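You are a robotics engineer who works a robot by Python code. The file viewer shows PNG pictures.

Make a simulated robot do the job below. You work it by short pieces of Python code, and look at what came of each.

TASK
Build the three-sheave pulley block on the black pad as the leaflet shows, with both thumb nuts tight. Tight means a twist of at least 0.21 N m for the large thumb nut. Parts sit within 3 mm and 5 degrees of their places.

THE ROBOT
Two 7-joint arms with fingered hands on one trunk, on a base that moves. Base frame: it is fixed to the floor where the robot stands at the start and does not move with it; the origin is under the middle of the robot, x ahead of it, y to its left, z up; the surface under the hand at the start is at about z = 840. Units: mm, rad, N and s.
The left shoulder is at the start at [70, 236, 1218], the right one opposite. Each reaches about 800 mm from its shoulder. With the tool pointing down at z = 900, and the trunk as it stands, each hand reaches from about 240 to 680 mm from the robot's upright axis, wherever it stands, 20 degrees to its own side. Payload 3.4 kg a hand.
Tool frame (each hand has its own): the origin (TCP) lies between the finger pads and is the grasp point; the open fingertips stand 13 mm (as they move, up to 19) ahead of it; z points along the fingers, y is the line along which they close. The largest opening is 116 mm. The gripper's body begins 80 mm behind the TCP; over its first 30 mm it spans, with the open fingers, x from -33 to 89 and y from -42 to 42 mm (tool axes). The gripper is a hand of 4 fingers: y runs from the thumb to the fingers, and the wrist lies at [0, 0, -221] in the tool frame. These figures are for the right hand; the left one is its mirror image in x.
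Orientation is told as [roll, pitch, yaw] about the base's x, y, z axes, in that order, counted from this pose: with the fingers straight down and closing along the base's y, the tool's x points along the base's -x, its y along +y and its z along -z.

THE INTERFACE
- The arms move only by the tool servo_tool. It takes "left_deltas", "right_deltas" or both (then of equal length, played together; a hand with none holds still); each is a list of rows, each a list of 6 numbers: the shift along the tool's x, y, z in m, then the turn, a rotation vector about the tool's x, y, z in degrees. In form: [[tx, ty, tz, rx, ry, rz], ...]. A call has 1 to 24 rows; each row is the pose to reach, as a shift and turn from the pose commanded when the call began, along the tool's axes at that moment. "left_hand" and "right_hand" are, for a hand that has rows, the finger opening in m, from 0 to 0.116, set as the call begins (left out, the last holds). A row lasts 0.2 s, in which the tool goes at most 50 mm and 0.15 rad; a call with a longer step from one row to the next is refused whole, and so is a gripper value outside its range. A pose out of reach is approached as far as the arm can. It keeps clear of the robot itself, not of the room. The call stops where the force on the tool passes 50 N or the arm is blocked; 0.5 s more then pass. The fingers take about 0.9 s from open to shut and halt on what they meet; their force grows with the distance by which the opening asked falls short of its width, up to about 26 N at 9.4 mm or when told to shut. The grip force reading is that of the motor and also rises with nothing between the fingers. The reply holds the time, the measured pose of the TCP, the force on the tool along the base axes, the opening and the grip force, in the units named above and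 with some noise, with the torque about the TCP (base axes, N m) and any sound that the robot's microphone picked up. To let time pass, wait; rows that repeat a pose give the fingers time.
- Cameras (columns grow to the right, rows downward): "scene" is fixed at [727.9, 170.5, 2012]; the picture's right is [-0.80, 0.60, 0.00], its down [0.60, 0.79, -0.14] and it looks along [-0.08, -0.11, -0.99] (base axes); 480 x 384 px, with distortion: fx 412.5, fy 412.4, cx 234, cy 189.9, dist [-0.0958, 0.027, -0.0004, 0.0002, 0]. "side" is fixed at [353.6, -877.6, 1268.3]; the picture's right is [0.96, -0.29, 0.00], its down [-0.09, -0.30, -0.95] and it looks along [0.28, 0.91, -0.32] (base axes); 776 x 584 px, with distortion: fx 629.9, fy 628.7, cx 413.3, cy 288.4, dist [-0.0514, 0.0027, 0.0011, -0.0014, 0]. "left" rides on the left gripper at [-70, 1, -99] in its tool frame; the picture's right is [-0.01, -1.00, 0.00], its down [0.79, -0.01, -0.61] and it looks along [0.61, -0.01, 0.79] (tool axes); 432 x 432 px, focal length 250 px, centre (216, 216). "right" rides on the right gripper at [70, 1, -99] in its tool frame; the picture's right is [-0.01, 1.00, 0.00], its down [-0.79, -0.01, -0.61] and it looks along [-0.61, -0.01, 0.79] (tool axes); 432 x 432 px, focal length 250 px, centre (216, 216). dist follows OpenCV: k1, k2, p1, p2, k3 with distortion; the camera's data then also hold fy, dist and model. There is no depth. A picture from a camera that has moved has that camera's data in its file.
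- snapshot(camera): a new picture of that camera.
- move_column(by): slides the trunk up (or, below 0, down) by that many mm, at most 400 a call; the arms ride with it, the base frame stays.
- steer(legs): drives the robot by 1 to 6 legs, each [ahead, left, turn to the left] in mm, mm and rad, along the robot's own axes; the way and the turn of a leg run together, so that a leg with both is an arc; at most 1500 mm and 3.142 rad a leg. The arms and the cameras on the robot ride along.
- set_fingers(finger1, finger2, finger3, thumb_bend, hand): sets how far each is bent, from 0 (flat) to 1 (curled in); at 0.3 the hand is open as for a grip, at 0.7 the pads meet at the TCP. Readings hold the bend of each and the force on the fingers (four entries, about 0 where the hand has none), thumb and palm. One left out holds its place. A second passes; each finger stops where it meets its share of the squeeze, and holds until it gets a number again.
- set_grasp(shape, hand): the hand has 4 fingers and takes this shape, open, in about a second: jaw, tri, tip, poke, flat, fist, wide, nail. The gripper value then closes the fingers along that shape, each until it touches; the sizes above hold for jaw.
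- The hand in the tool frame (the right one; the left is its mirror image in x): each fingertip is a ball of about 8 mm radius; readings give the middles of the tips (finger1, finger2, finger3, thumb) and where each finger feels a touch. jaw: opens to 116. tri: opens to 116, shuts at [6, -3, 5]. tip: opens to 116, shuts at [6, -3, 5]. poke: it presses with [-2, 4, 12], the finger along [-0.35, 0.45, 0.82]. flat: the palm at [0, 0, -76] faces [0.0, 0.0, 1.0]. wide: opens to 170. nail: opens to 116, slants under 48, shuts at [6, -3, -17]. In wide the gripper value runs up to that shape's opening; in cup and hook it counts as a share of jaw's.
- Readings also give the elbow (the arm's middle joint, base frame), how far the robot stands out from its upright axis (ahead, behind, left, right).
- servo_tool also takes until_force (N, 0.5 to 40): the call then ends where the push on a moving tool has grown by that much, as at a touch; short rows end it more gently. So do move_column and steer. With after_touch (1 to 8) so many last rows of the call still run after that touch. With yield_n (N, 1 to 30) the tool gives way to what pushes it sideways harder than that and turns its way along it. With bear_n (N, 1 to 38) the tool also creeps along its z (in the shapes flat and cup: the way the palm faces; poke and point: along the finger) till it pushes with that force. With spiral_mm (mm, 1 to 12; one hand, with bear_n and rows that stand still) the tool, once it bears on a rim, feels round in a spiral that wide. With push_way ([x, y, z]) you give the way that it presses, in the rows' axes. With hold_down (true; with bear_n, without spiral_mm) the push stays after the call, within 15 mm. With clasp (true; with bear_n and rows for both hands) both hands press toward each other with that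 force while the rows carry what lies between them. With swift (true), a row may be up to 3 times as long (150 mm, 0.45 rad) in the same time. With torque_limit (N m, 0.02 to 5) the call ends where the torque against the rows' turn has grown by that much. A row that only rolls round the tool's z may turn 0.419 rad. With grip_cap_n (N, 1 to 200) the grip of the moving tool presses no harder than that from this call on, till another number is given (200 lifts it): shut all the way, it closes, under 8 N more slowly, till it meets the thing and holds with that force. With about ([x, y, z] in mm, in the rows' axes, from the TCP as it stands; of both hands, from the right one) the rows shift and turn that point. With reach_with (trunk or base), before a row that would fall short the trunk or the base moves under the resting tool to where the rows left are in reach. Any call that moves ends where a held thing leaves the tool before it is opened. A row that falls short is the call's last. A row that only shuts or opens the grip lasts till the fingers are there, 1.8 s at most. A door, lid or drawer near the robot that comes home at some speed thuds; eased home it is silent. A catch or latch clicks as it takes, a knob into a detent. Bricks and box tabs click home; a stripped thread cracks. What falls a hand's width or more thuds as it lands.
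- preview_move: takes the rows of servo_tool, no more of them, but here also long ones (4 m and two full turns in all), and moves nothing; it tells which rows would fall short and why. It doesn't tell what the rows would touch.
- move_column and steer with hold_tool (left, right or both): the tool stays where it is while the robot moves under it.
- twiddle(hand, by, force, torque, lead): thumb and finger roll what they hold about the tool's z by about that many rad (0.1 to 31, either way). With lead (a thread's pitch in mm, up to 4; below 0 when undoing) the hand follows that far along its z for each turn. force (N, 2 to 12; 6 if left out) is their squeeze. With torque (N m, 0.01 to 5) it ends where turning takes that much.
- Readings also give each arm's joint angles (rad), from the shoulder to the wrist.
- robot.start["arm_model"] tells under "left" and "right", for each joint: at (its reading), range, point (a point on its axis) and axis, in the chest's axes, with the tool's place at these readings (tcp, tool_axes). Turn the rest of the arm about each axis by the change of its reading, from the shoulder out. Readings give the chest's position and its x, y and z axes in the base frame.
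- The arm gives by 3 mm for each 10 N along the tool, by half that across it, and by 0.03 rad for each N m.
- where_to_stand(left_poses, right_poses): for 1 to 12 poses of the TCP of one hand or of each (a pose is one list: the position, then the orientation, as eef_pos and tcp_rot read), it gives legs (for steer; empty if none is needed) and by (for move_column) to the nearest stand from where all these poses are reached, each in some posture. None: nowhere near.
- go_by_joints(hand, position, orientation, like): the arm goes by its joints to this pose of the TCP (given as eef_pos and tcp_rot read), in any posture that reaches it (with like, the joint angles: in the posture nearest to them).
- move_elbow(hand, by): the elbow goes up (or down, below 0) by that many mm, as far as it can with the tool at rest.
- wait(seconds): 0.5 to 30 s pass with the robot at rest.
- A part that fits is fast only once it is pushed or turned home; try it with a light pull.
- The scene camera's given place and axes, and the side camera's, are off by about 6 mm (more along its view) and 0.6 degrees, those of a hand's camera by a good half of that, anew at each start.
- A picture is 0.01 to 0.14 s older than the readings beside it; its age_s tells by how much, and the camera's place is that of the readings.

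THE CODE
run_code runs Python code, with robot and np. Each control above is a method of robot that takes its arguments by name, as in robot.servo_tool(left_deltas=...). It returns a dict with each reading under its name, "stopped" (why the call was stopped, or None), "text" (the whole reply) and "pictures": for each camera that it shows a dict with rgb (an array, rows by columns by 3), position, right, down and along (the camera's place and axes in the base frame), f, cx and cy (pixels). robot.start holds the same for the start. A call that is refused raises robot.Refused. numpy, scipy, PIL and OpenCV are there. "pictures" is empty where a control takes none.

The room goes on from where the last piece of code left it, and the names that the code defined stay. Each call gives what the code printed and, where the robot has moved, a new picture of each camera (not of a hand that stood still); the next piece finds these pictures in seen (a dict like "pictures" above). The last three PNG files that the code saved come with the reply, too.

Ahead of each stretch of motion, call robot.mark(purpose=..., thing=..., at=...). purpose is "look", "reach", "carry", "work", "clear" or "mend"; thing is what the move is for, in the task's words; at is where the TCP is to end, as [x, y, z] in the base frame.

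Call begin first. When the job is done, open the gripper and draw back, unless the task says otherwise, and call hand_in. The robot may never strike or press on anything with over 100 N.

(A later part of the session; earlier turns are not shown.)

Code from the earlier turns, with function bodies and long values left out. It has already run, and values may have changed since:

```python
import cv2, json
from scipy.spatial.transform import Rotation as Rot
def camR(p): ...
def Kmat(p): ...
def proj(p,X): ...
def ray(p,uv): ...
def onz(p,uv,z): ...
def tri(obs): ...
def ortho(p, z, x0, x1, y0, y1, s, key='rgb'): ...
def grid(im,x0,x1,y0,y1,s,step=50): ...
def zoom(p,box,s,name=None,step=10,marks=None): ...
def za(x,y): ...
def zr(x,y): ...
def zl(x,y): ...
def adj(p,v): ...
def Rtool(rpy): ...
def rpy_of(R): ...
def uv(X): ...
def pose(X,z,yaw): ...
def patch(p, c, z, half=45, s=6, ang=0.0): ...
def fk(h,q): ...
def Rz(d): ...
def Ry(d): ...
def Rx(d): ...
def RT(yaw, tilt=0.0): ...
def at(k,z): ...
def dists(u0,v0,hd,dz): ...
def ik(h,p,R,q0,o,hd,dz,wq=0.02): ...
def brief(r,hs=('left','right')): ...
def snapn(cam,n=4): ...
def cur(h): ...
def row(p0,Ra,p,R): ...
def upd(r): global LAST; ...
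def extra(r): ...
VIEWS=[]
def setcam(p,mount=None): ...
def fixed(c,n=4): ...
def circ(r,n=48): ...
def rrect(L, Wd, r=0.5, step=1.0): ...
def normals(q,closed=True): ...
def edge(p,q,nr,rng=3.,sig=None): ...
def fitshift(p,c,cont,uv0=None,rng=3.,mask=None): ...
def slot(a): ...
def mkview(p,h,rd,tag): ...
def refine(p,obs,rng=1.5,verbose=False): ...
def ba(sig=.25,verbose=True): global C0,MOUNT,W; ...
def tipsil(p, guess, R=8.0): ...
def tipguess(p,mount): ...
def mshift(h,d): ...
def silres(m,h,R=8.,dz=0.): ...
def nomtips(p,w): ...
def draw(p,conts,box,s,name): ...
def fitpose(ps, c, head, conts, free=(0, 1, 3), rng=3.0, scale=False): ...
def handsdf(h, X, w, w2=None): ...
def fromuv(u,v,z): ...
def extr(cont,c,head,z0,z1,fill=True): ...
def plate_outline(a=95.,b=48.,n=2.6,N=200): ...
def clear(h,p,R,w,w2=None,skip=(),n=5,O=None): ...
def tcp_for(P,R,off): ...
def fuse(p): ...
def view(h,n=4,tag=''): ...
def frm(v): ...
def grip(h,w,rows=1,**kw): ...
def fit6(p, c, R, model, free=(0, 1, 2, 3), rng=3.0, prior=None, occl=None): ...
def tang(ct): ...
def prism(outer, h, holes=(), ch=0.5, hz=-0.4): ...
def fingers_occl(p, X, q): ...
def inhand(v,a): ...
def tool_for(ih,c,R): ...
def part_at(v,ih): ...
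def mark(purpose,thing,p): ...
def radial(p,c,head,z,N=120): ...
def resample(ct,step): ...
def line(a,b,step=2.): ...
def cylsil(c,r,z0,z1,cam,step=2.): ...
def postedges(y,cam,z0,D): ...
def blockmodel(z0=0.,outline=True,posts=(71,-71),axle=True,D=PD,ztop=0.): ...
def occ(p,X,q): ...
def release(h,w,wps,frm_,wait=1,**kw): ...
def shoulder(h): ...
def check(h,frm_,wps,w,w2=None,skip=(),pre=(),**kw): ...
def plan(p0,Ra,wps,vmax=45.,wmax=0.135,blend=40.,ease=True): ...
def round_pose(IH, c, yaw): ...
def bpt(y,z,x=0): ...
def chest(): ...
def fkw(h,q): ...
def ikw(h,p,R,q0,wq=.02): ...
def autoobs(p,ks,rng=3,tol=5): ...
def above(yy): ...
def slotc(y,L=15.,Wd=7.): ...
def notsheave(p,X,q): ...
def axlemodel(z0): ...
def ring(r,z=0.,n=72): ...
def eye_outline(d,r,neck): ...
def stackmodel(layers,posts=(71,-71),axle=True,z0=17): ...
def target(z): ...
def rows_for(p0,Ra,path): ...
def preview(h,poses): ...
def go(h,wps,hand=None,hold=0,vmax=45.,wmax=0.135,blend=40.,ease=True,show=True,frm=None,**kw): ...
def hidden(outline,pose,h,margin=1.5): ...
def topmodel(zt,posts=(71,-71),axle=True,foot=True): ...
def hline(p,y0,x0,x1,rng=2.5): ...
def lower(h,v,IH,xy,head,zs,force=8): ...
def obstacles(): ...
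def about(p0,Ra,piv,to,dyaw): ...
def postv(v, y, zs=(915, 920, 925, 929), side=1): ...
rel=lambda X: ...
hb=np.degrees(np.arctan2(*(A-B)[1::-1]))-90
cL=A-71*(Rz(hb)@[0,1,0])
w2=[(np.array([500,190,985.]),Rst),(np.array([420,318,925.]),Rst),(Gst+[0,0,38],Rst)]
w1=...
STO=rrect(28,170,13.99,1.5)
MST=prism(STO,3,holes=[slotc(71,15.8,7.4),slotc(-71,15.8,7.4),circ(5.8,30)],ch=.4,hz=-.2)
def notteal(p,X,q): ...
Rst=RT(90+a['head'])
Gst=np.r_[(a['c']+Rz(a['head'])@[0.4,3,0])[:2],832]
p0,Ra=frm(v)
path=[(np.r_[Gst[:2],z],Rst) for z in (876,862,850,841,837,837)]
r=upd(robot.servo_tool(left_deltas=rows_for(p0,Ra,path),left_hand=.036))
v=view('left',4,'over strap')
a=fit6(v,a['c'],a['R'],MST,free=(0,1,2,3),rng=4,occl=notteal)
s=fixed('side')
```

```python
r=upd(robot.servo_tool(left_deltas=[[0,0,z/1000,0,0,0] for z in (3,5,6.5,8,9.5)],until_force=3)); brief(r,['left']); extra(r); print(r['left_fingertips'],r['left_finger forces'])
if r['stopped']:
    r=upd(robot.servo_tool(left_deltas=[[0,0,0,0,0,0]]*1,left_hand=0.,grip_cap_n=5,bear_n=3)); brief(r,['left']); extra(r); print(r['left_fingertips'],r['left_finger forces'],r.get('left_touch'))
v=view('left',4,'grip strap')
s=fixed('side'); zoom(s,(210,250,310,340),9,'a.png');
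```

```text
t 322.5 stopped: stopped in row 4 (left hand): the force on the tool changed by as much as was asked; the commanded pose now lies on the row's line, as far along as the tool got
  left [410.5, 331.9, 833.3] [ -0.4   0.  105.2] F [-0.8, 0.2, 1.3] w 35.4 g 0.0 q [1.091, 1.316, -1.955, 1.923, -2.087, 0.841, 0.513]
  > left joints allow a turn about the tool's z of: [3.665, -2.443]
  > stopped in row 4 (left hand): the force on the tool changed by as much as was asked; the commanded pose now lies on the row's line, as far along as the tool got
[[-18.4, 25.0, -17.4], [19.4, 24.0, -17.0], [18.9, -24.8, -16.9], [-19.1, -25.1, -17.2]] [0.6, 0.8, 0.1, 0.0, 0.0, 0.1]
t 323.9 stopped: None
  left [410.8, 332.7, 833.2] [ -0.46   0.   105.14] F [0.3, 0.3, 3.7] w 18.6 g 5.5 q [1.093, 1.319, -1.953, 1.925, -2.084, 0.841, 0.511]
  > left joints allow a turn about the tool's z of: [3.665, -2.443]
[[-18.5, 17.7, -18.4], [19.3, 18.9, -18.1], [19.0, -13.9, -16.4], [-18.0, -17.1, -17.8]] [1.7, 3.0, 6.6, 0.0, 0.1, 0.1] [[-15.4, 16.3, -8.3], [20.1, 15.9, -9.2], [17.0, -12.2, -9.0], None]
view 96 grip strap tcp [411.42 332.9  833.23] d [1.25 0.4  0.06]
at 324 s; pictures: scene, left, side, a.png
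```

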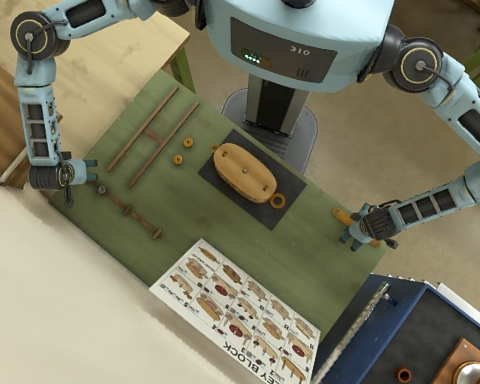

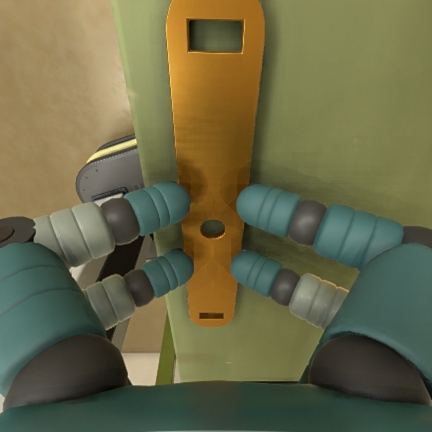

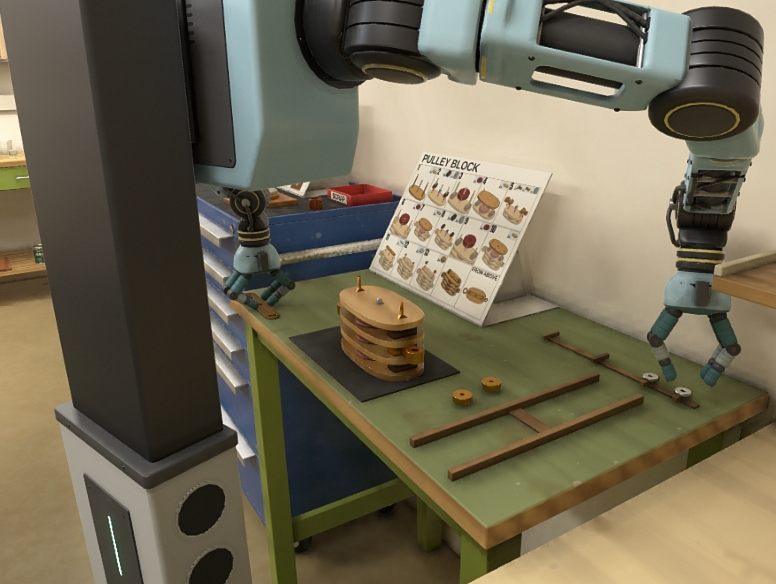

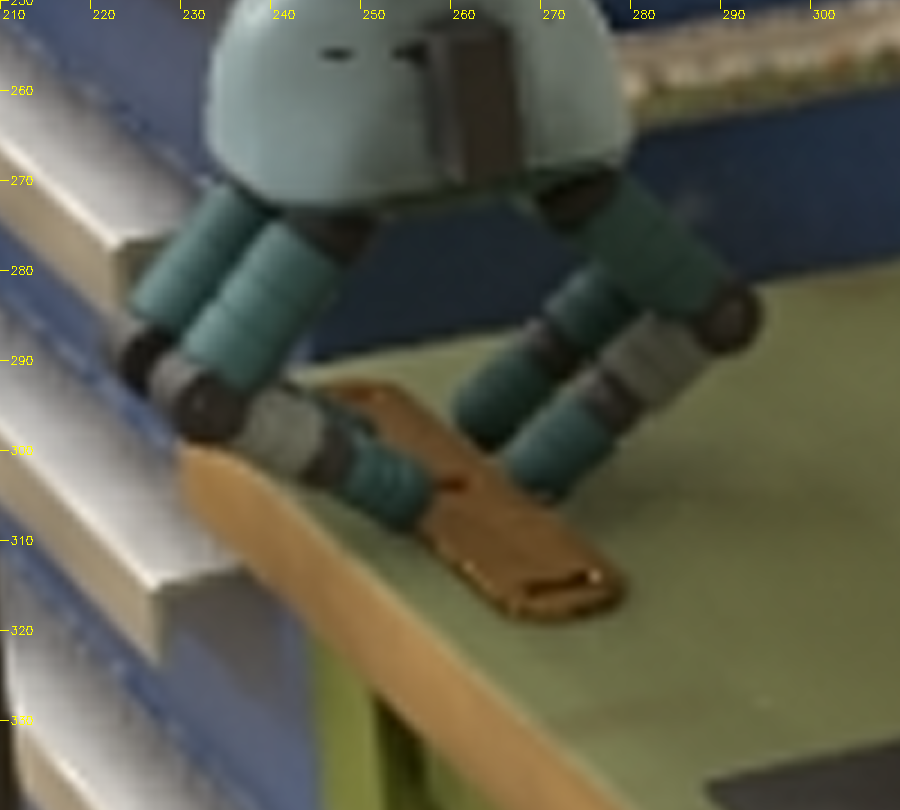

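```python
print(r['text'])
a=fit6(v,a['c'],a['R'],MST,free=(0,1,2,3,4,5),rng=4,occl=notteal); print(a['c'],uv(a['c']),a['head'],a['x'],a['e'],a['n'],inhand(v,a)[0])
zoom(v,(140,160,290,340),6,'a.png');
```

```text
clock: 323.9
left_eef_pos: [410.8, 332.7, 833.2]
left_tcp_rot: [-0.008, 0.0, 1.835]
left_ft_force: [0.3, 0.3, 3.7]
left_ft_torque: [-0.05, -0.04, 0.06]
left_width: 18.6
left_grip_force: 5.5
left_shape: nail
left_bend: [0.68, 0.68, 0.71, 0.48]
left_finger forces: [1.7, 3.0, 6.6, 0.0, 0.1, 0.1]
left_fingertips: [[-18.5, 17.7, -18.4], [19.3, 18.9, -18.1], [19.0, -13.9, -16.4], [-18.0, -17.1, -17.8]]
left_touch: [[-15.4, 16.3, -8.3], [20.1, 15.9, -9.2], [17.0, -12.2, -9.0], -]
left_joint angles: [1.093, 1.319, -1.953, 1.925, -2.084, 0.841, 0.511]
left_elbow: [187.0, 358.5, 1265.2]
right_eef_pos: [931.0, -261.6, 893.8]
right_tcp_rot: [0.006, -0.257, -2.183]
right_ft_force: [-1.0, -0.3, -0.3]
right_ft_torque: [0.02, -0.01, -0.02]
right_width: 33.3
right_grip_force: 0.1
right_shape: tip
right_bend: [0.58, 0.59, 0.59, 0.59]
right_finger forces: [0.0, 0.1, 0.0, 0.0, 0.0, 0.0]
right_fingertips: [[19.1, 25.1, 5.4], [-19.3, 23.4, 5.0], [-18.5, -24.4, 5.0], [19.0, -24.2, 5.2]]
right_joint angles: [1.319, 1.047, -1.899, 1.332, -1.597, 1.265, -1.63]
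right_elbow: [775.7, -398.0, 1266.6]
left joints allow a turn about the tool's z of: [3.665, -2.443]
trunk travel left (down, up): [-826.0, 114.0]
robot x, y, heading: [337.6, -136.6, 0.59]
stands out: [545.0, 263.0, 561.0, 526.0]
chest position: [338.0, -134.1, 1319.6]
chest axes: [[0.8352, 0.5499, -0.002], [-0.5499, 0.8352, 0.0004], [0.0019, 0.0007, 1.0]]
[410.09 331.39 843.53] [481.22 215.47 843.53] 14.615187496158857 [ 0.37 -0.08  0.18 -0.46  0.2   0.01] 0.19180062985152385 319 [  1.11   1.6  -10.31]
at 324 s; pictures: a.png
```

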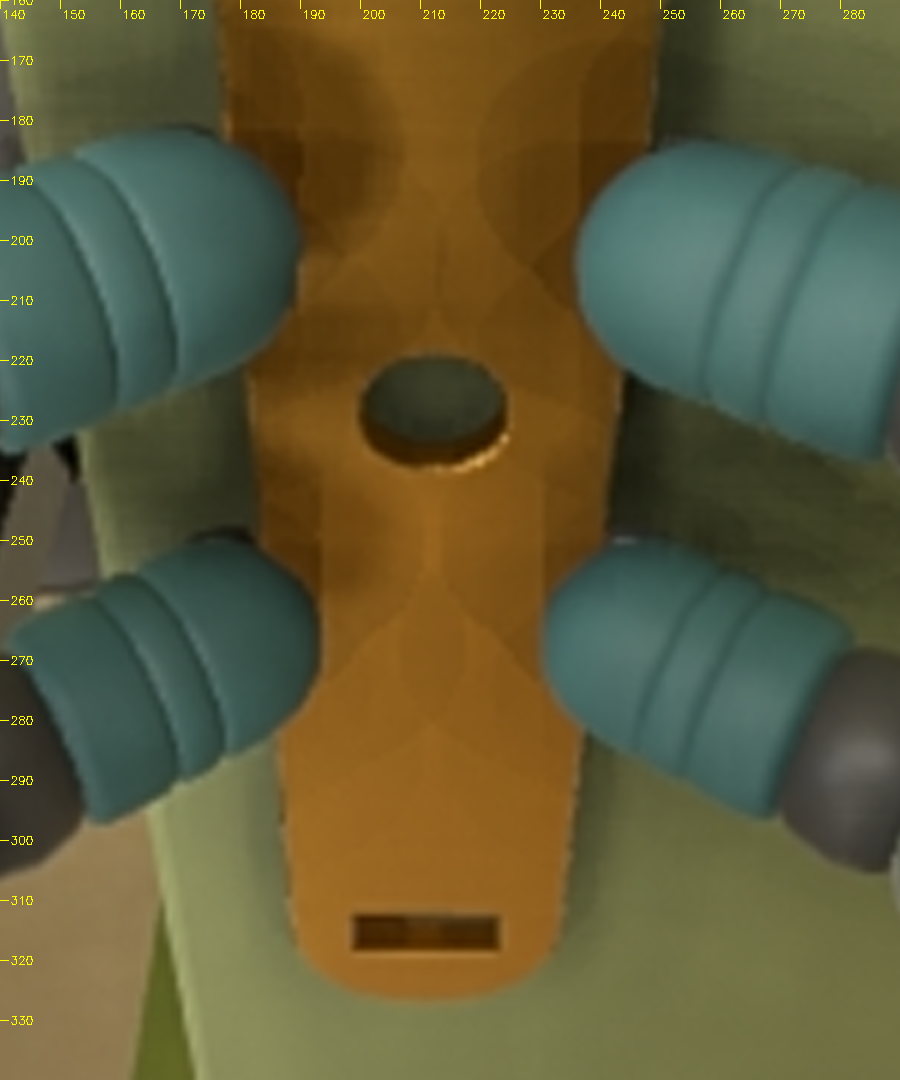

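```python
r=upd(robot.servo_tool(left_deltas=[[0,0,0,0,0,0]]*2,left_hand=0.,grip_cap_n=9,bear_n=3)); brief(r,['left']); extra(r); print(r['left_fingertips'],r['left_finger forces'],r.get('left_touch'),r['left_bend'])
v=view('left',4,'grip strap 2')
a=fit6(v,a['c'],Rz(a['head']),MST,free=(0,1,2,3,4,5),rng=4,occl=notteal); print(a['c'],uv(a['c']),a['head'],a['x'],a['e'],a['n'],inhand(v,a)[0])
zoom(v,(140,160,290,340),5,'a.png');
```

```text
t 324.8 stopped: None
  left [410.3, 332.6, 832.8] [ -0.46   0.   105.14] F [-0.1, -0.5, 3.5] w 18.3 g 9.2 q [1.093, 1.318, -1.955, 1.925, -2.086, 0.84, 0.513]
  > left joints allow a turn about the tool's z of: [3.665, -2.443]
[[-18.5, 17.7, -18.4], [19.0, 17.7, -18.0], [19.0, -15.2, -18.3], [-19.0, -14.7, -18.7]] [5.6, 7.2, 10.1, 0.0, 3.0, 0.0] [[-16.5, 15.5, -9.9], [20.1, 15.6, -10.5], [17.1, -12.3, -9.2], [-22.2, -12.2, -10.3]] [0.69, 0.68, 0.71, 0.48]
view 97 grip strap 2 tcp [411.16 332.85 833.02] d [1.71 0.51 0.45]
[409.87 331.35 843.28] [480.99 215.49 843.28] 14.625496399225547 [-0.22 -0.04 -0.25  0.01  0.18 -0.25] 0.2389479945770899 319 [  1.12   1.55 -10.27]
at 325 s; pictures: scene, side, a.png
```

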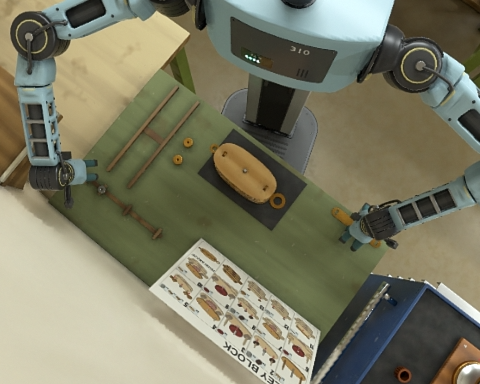

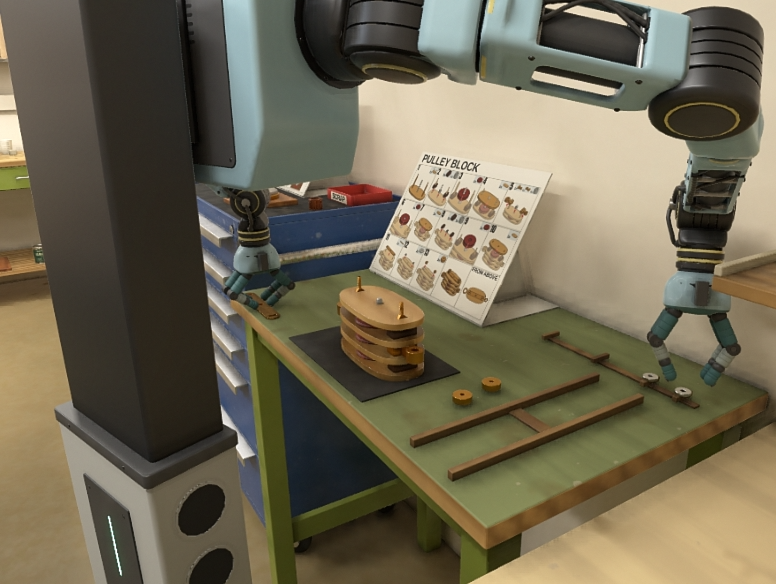

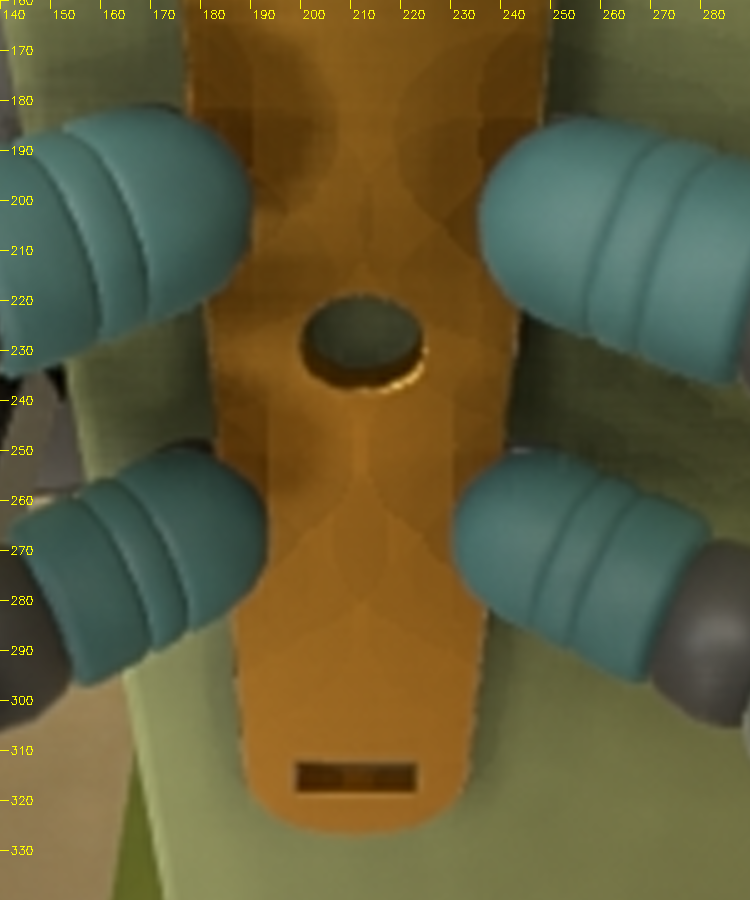

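```python
IH=inhand(v,a); IH=(IH[0],v['tR'].T@Rz(a['head']))
pe,Rh=tool_for(IH,[cL[0],cL[1],935.3],Rz(hb))
mark('carry','brass strap',pe)
p0,Ra=frm(v)
path=[(p0+[0,0,z],Ra) for z in (4,10,18,26)]
r=upd(robot.servo_tool(left_deltas=rows_for(p0,Ra,path))); brief(r,['left']); print(r['left_fingertips'],r['left_finger forces'],r.get('left_touch'))
v=view('left',4,'strap lifted'); c,R=part_at(v,IH)
a=fit6(v,c,R,MST,free=(0,1,2,3,4,5),rng=5,occl=notteal); print(a['c'],a['head'],a['x'],a['e'],a['n'],inhand(v,a)[0])
s=fixed('side'); zoom(s,(210,240,310,330),9,'a.png');
```

```text
t 325.7 stopped: stopped in row 3 (left hand): the held thing left the tool; the commanded pose is now the measured one
  left [410.3, 332.4, 833.9] [ -0.46  -0.11 105.14] F [-0.2, -0.2, 0.1] w 16.5 g 9.0 q [1.089, 1.323, -1.948, 1.93, -2.087, 0.846, 0.513]
[[-18.3, 16.1, -18.5], [19.3, 17.5, -18.2], [19.3, -15.5, -17.0], [-19.1, -13.4, -20.6]] [4.3, 5.5, 10.2, 0.1, 0.0, 0.0] [[-14.3, 13.8, -10.1], [23.4, 15.2, -10.2], [14.2, -12.5, -8.0], None]
view 98 strap lifted tcp [411.37 332.76 834.18] d [2.13 0.72 0.55]
[411.67 331.81 843.88] 13.186669550316747 [ 1.59  0.57 -0.55 -1.42  0.1   2.62] 0.24463323163366896 315 [ 0.99 -0.12 -9.7 ]
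at 330 s; pictures: scene, side, a.png
```

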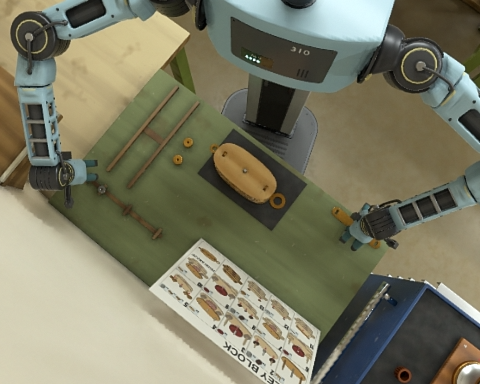

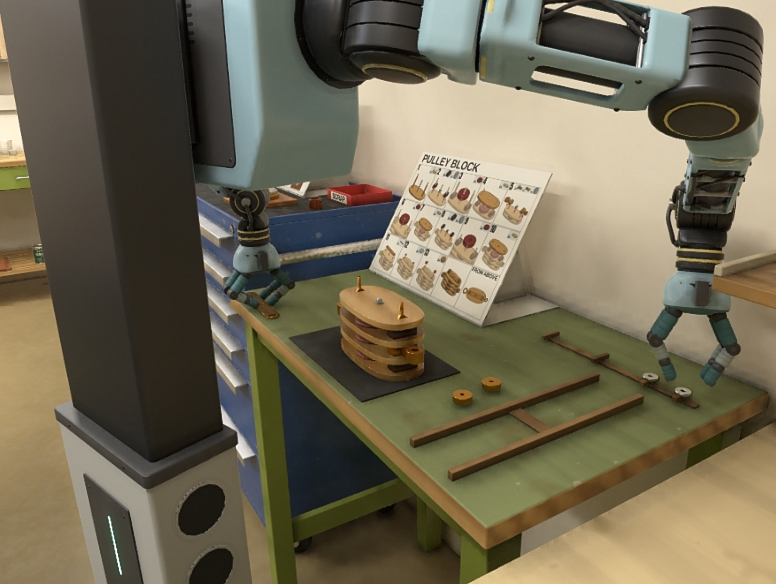

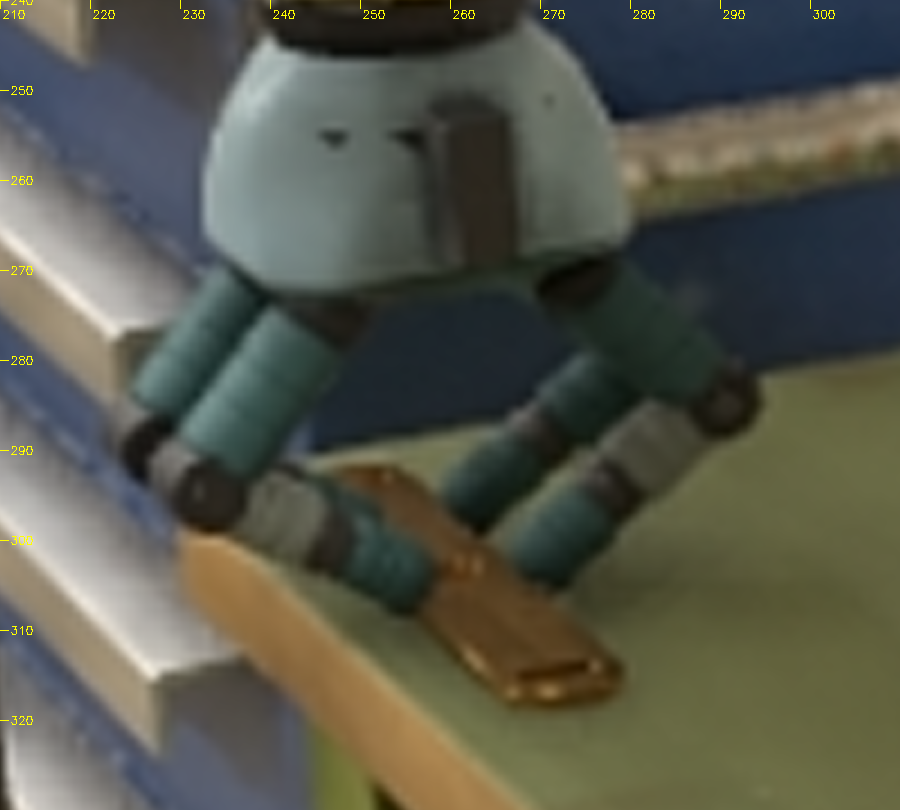

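```python
v=view('left',6,'strap slipped')
a=fit6(v,a['c'],a['R'],MST,free=(0,1,2,3,4,5),rng=4,occl=notteal); print(a['c'],a['head'],np.degrees(Rot.from_matrix(Rz(-a['head'])@a['R']).as_rotvec()),a['e'],a['n'],inhand(v,a)[0])
zoom(np.clip(v['f32']*1.4,0,255).astype(np.uint8),(150,165,280,305),7,'a.png');
zoom(np.clip(VIEWS[95]['f32']*1.4,0,255).astype(np.uint8),(130,165,300,305),6,'b.png');
print(r['text'][:900])
```

```text
view 99 strap slipped tcp [411.37 332.76 834.18] d [2.14 0.72 0.56]
[411.68 331.81 843.87] 13.177972091976587 [ 0.18  2.62 -0.  ] 0.24376687490891513 314 [ 0.99 -0.13 -9.69]
clock: 325.7
left_eef_pos: [410.3, 332.4, 833.9]
left_tcp_rot: [-0.008, -0.002, 1.835]
left_ft_force: [-0.2, -0.2, 0.1]
left_ft_torque: [0.0, -0.01, 0.02]
left_width: 16.5
left_grip_force: 9.0
left_shape: nail
left_bend: [0.7, 0.69, 0.7, 0.48]
left_finger forces: [4.3, 5.5, 10.2, 0.1, 0.0, 0.0]
left_fingertips: [[-18.3, 16.1, -18.5], [19.3, 17.5, -18.2], [19.3, -15.5, -17.0], [-19.1, -13.4, -20.6]]
left_touch: [[-14.3, 13.8, -10.1], [23.4, 15.2, -10.2], [14.2, -12.5, -8.0], -]
left_joint angles: [1.089, 1.323, -1.948, 1.93, -2.087, 0.846, 0.513]
left_elbow: [188.3, 360.2, 1269.8]
right_eef_pos: [931.1, -261.3, 894.1]
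right_tcp_rot: [0.006, -0.257, -2.183]
right_ft_force: [0.6, -0.2, -0.3]
right_ft_torque: [0.03, 0.02, -0.04]
right_width: 33.3
right_grip_force: 0.0
right_shape: tip
right_bend: [0.58, 0.59, 0.59, 0.59]
right_finger forces: [0.0, 0.1, 0.1, 0.0, 0.0, 0.1]
right_fingertips: [
at 334 s; pictures: a.png, b.png
```

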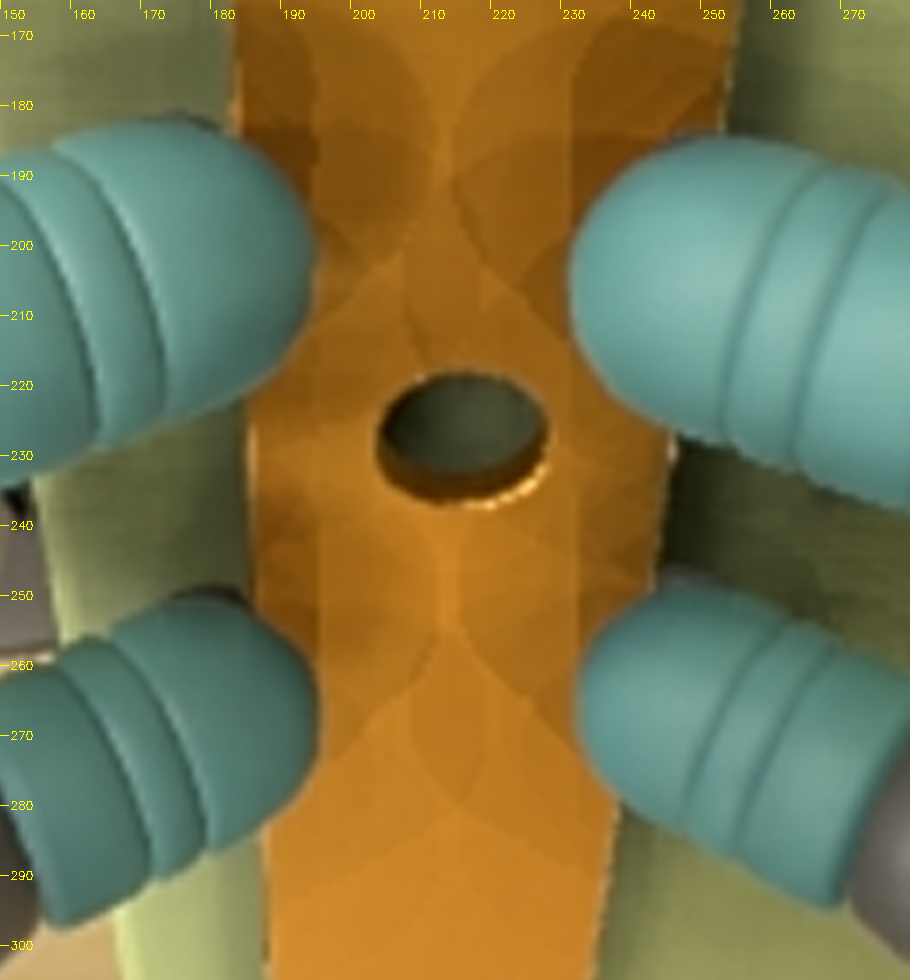

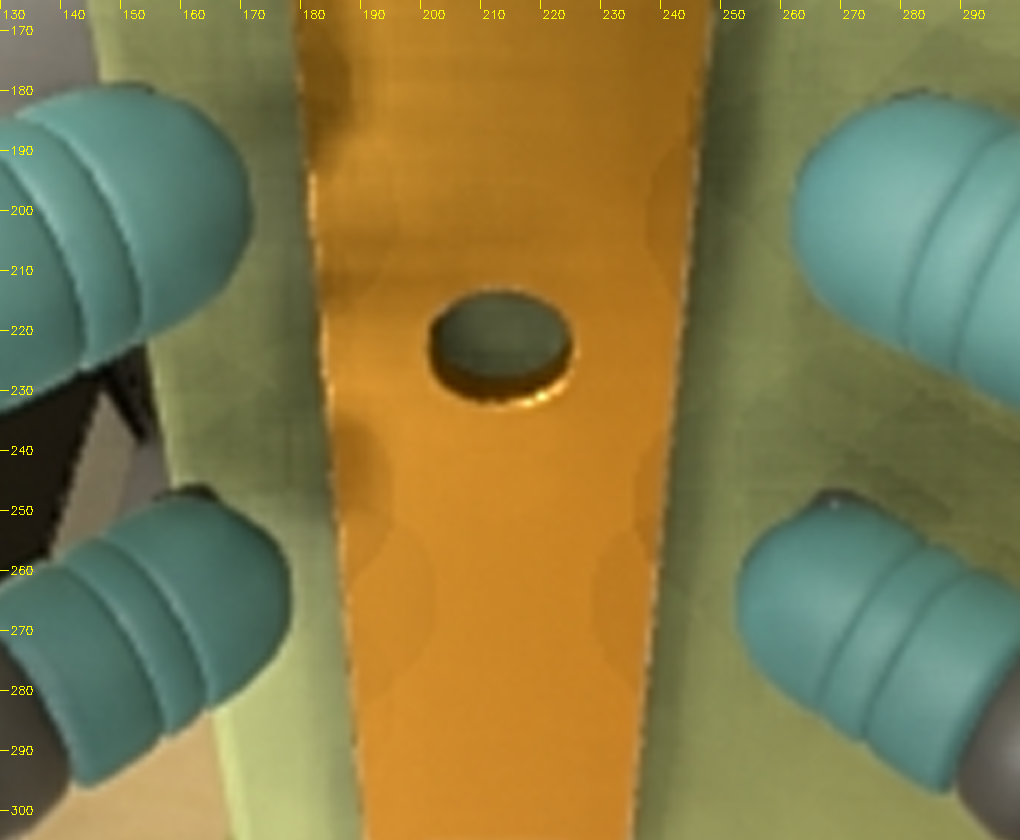

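```python
mark('mend','brass strap',v['tp'])
p0,Ra=frm(v); Rn=Rz(a['head']+90-105.14)@Ra
path=[(p0+[0,0,0.5],Ra),(p0+[0,0,0.5],Rn)]
r=upd(robot.servo_tool(left_deltas=rows_for(p0,Ra,path),left_hand=.0245)); brief(r,['left']); print(r['left_fingertips'],r['left_finger forces'])
v=view('left',4,'strap reopened')
a=fit6(v,a['c'],Rz(a['head']),MST,free=(0,1,2,3,4,5),rng=4,occl=notteal); print(a['c'],a['head'],np.degrees(Rot.from_matrix(Rz(-a['head'])@a['R']).as_rotvec()),a['e'],a['n'],inhand(v,a)[0])
zoom(np.clip(v['f32']*1.4,0,255).astype(np.uint8),(150,165,280,305),7,'a.png');
```

```text
t 335.9 stopped: None
  left [409.7, 332.8, 835.7] [ -0.4    0.17 103.48] F [-0.5, -0.2, 0.2] w 24.5 g 0.1 q [1.091, 1.326, -1.948, 1.934, -2.084, 0.848, 0.478]
[[-18.4, 19.9, -17.8], [19.1, 20.2, -17.0], [18.7, -19.5, -18.1], [-19.0, -20.1, -18.1]] [0.0, 0.0, 0.0, 0.0, 0.0, 0.0]
view 100 strap reopened tcp [409.88 333.07 835.92] d [0.36 0.55 0.44]
[411.07 331.89 844.1 ] 13.251241709738663 [ 0.12 -0.58  0.  ] 0.2192837674284716 353 [ 1.45 -0.93 -8.17]
at 336 s; pictures: scene, left, side, a.png
```

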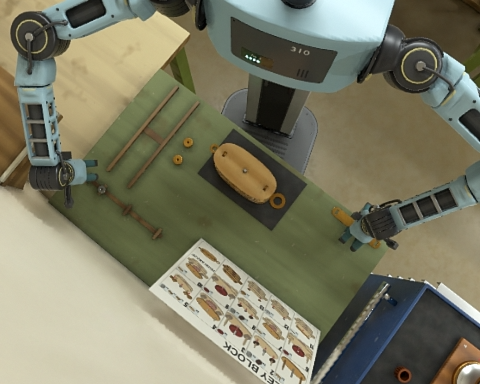

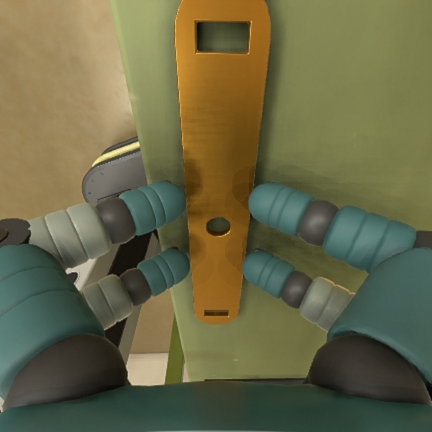

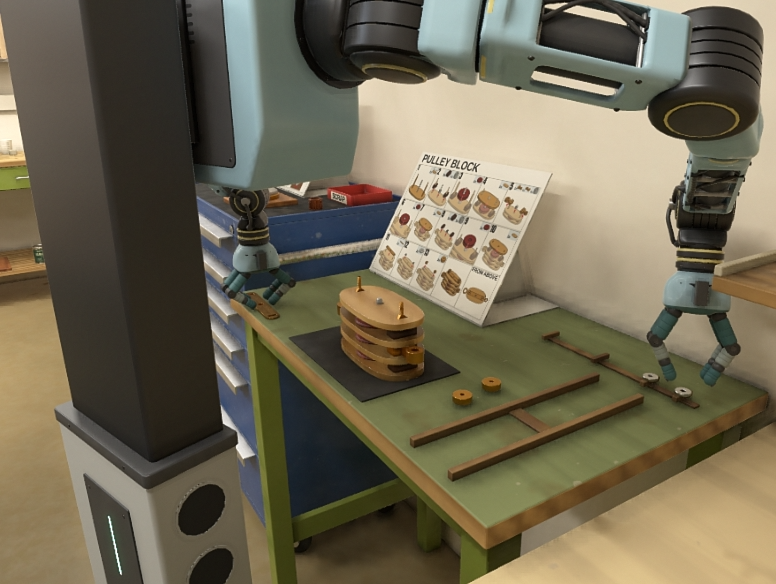

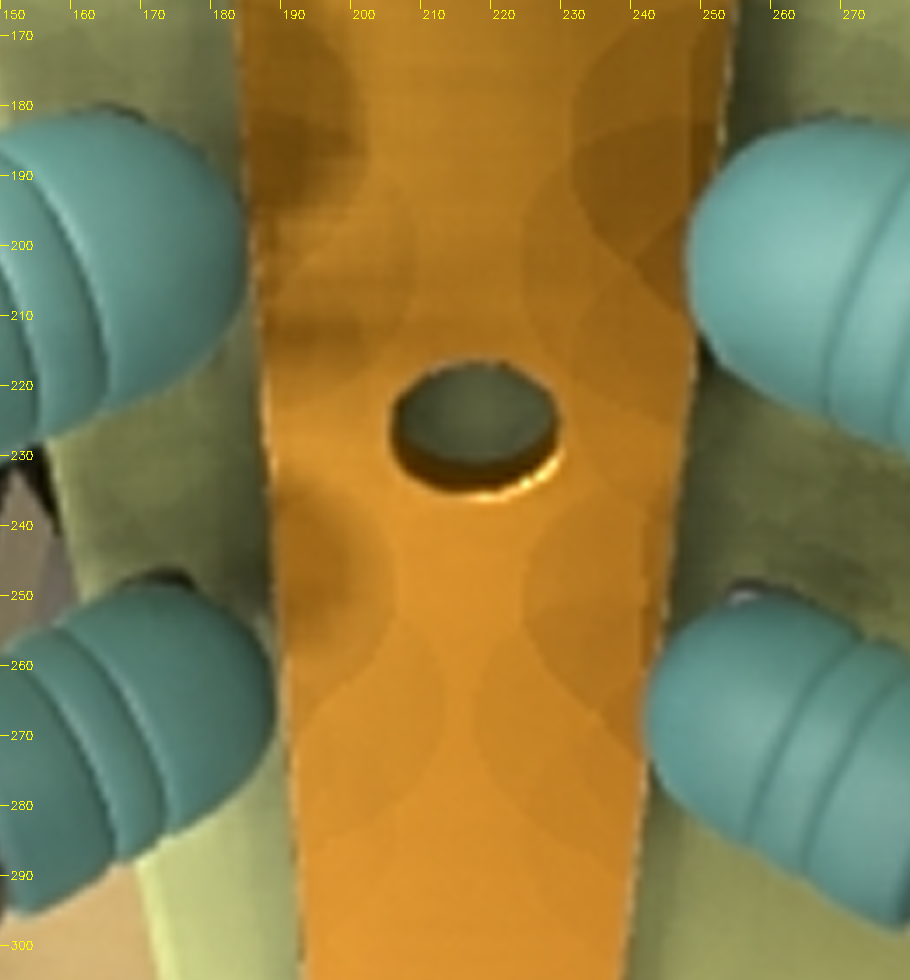

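```python
r=upd(robot.servo_tool(left_deltas=[[0,-0.0006,0.001,0,0,0]]+[[0,-0.0006,0.002,0,0,0]]*4,bear_n=6)); brief(r,['left']); extra(r); print(r['left_fingertips'],r['left_finger forces'],r.get('left_touch'),r['left_ft_torque'])
v=view('left',4,'strap pressed')
a=fit6(v,a['c'],Rz(a['head']),MST,free=(0,1,2,3,4,5),rng=4,occl=notteal); print(a['c'],a['head'],np.degrees(Rot.from_matrix(Rz(-a['head'])@a['R']).as_rotvec()),a['e'],a['n'],inhand(v,a)[0])
zoom(np.clip(v['f32']*1.4,0,255).astype(np.uint8),(150,165,280,305),7,'a.png');
```

```text
t 337.1 stopped: None
  left [409.6, 332.5, 830.9] [ -0.46   0.11 103.36] F [-2.1, 1.2, 5.5] w 24.9 g 0.0 q [1.082, 1.311, -1.948, 1.915, -2.084, 0.84, 0.48]
  > left joints allow a turn about the tool's z of: [3.491, -2.443]
[[-18.4, 19.9, -17.8], [19.5, 20.3, -17.6], [18.7, -19.5, -18.1], [-19.0, -20.1, -18.1]] [1.4, 2.0, 0.8, 0.0, 1.4, 0.0] [[-18.7, 16.8, -9.4], [17.6, 18.1, -9.0], [16.8, -17.9, -8.6], [-19.4, -17.4, -8.4]] [-0.03, -0.01, -0.04]
view 101 strap pressed tcp [410.96 332.62 831.01] d [2.71 0.24 0.22]
[411.12 331.43 843.65] 13.211549404203542 [ 0.19 -0.73  0.  ] 0.2759252784246771 339 [  1.21   0.04 -12.64]
at 337 s; pictures: scene, left, side, a.png
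```

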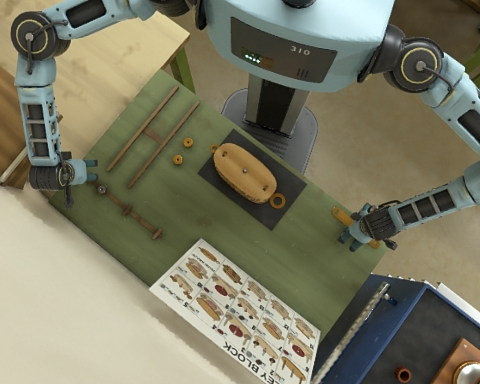

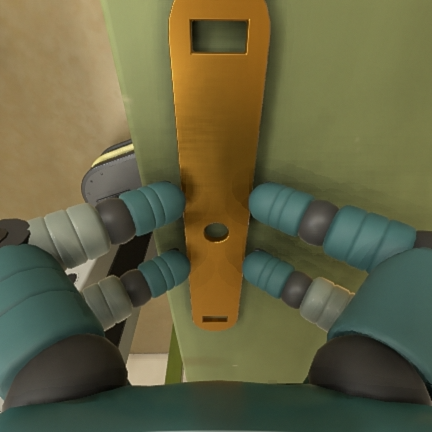

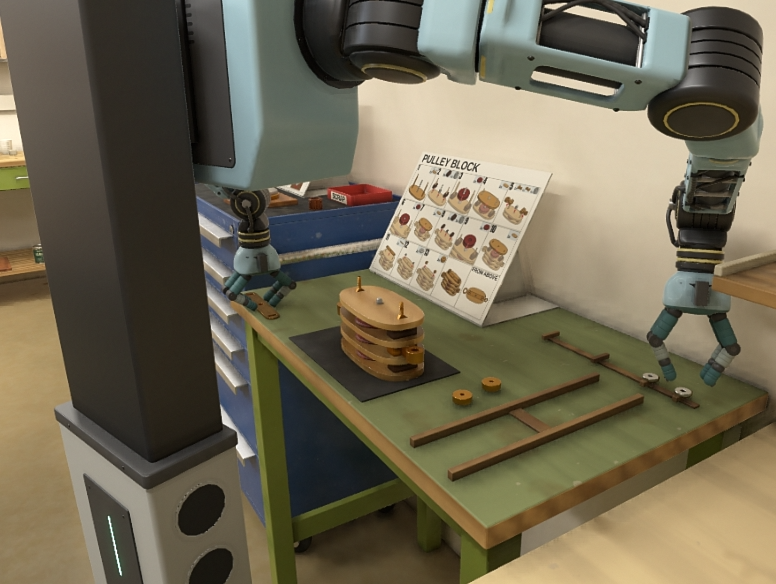

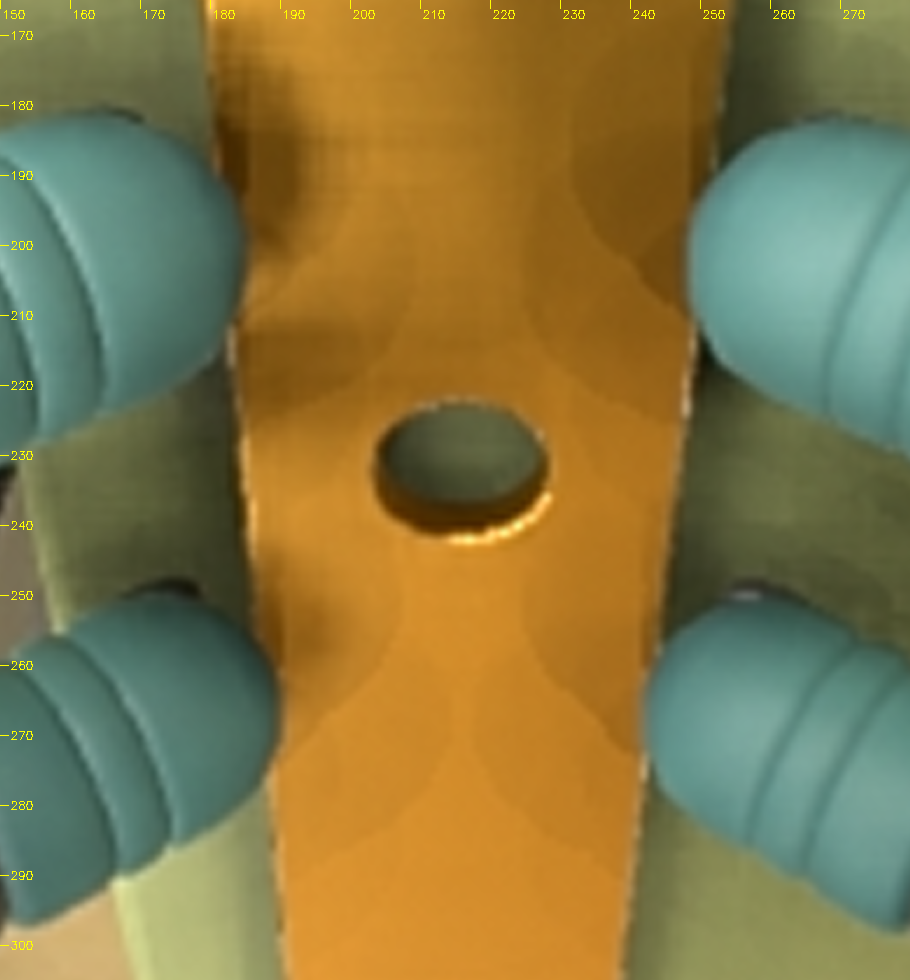

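```python
r=upd(robot.servo_tool(left_deltas=[[0,0,0,0,0,0]]*2,left_hand=0.,grip_cap_n=7,bear_n=6)); brief(r,['left']); extra(r); print(r['left_fingertips'],r['left_finger forces'],r.get('left_touch'),r['left_bend'])
v=view('left',4,'grip strap 3')
a=fit6(v,a['c'],Rz(a['head']),MST,free=(0,1,2,3,4,5),rng=4,occl=notteal); print(a['c'],a['head'],np.degrees(Rot.from_matrix(Rz(-a['head'])@a['R']).as_rotvec()),a['e'],a['n'],inhand(v,a)[0])
zoom(np.clip(v['f32']*1.4,0,255).astype(np.uint8),(150,165,280,305),7,'a.png');
```

```text
t 338.2 stopped: None
  left [409.7, 331.7, 832.0] [ -0.4    0.06 103.48] F [-1.2, 0.9, 7.5] w 19.5 g 7.2 q [1.082, 1.312, -1.948, 1.918, -2.086, 0.84, 0.482]
  > left joints allow a turn about the tool's z of: [3.491, -2.443]
[[-18.8, 16.5, -18.9], [19.2, 17.5, -19.1], [18.7, -16.1, -19.1], [-18.9, -16.6, -19.1]] [5.2, 5.3, 3.7, 0.0, 5.4, 0.0] [[-19.1, 13.9, -10.7], [19.0, 14.2, -10.8], [17.6, -13.9, -11.3], [-18.3, -14.6, -10.9]] [0.7, 0.7, 0.7, 0.48]
view 102 grip strap 3 tcp [410.44 332.14 831.38] d [ 1.47  0.88 -1.25]
[410.49 331.41 843.2 ] 13.28643442482105 [ 0.09 -0.63  0.  ] 0.25491586155854684 319 [  0.73   0.04 -11.82]
at 338 s; pictures: scene, left, side, a.png
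```

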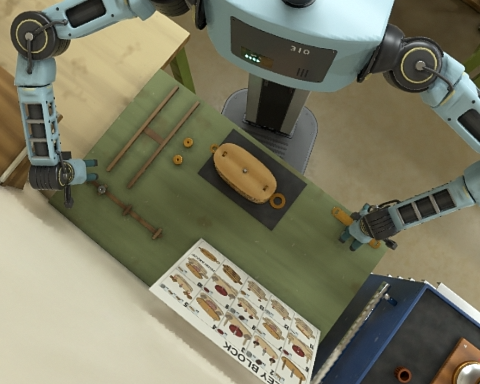

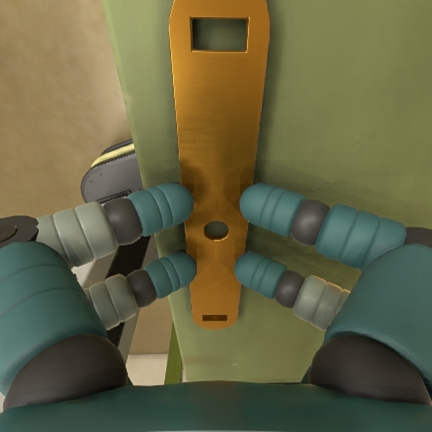

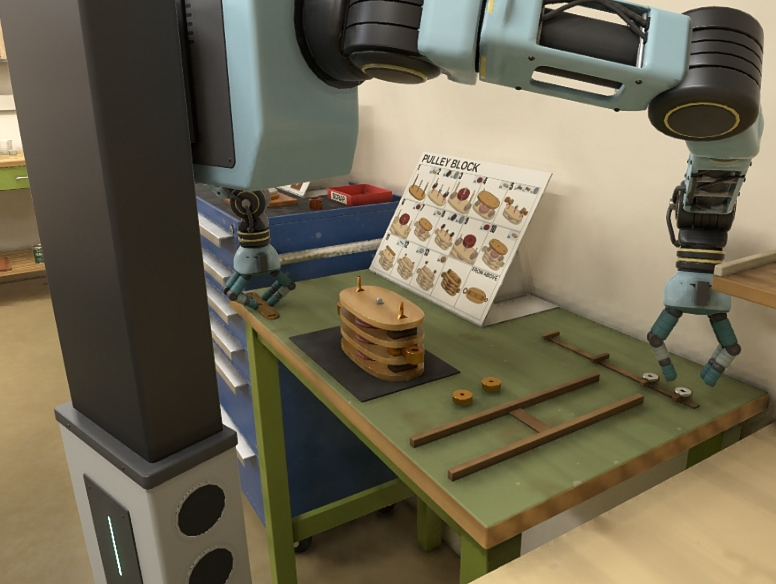

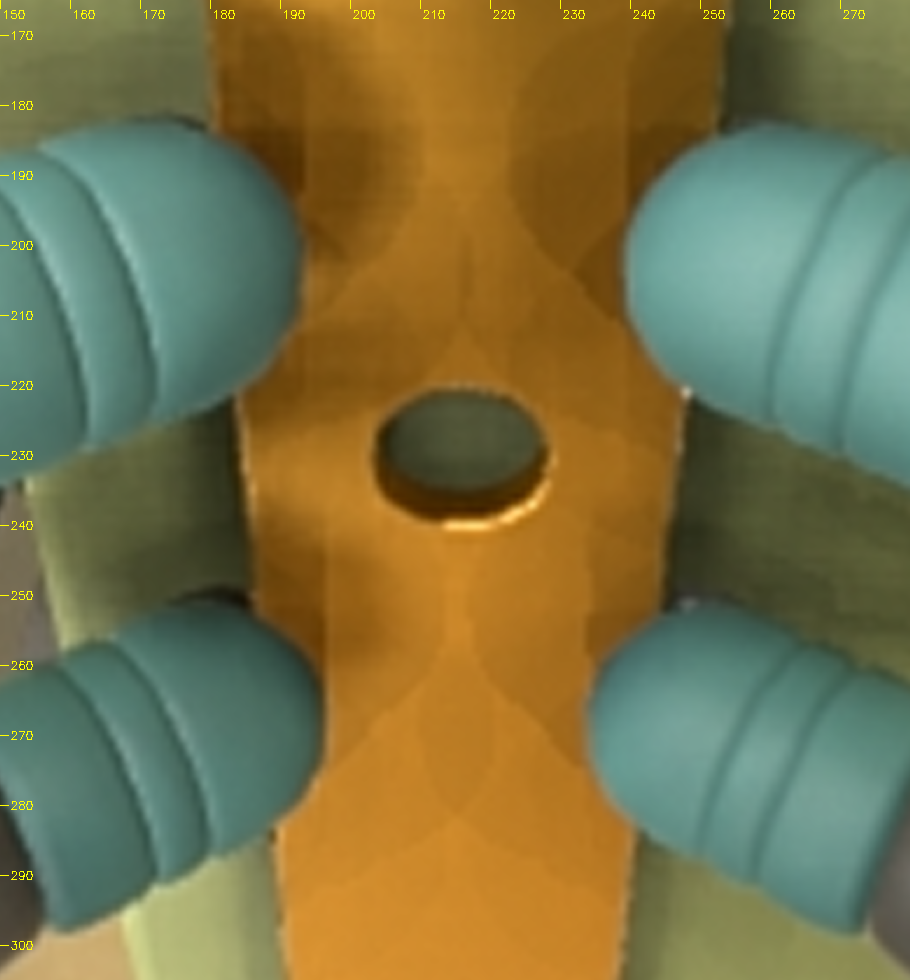

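```python
IH=inhand(v,a); IH=(IH[0],v['tR'].T@Rz(a['head']))
pe,Rh=tool_for(IH,[cL[0],cL[1],935.3],Rz(hb))
mark('carry','brass strap',pe)
p0,Ra=frm(v)
path=[(p0+[0,0,z],Ra) for z in (2,5,10,17,24)]
r=upd(robot.servo_tool(left_deltas=rows_for(p0,Ra,path))); brief(r,['left']); print(r['left_fingertips'],r['left_finger forces'],r.get('left_touch'))
v=view('left',4,'strap lifted'); c,R=part_at(v,IH)
a=fit6(v,c,R,MST,free=(0,1,2,3,4,5),rng=5,occl=notteal); print(a['c'],a['head'],a['x'],a['e'],a['n'],inhand(v,a)[0])
s=fixed('side'); zoom(s,(210,240,310,330),9,'a.png');
```

```text
t 339.8 stopped: None
  left [410.0, 331.9, 854.2] [ -0.4    0.06 103.48] F [-0.2, 0.2, -2.1] w 18.7 g 6.7 q [1.112, 1.372, -1.922, 1.99, -2.068, 0.895, 0.464]
[[-19.7, 16.4, -17.7], [19.7, 17.7, -17.7], [19.0, -15.9, -17.6], [-18.9, -15.6, -18.2]] [4.0, 4.0, 4.2, 0.1, 3.7, 0.1] [[-18.5, 15.5, -9.8], [19.1, 14.6, -9.8], [18.9, -13.0, -9.6], [-17.5, -12.7, -9.8]]
view 103 strap lifted tcp [410.72 332.21 853.67] d [ 1.44  0.62 -1.06]
[410.44 331.27 864.91] 13.220354741447 [-0.33 -0.21 -0.58 -0.07  0.28 -0.68] 0.30104914064457167 311 [  0.85   0.41 -11.24]
at 340 s; pictures: scene, left, side, a.png
```

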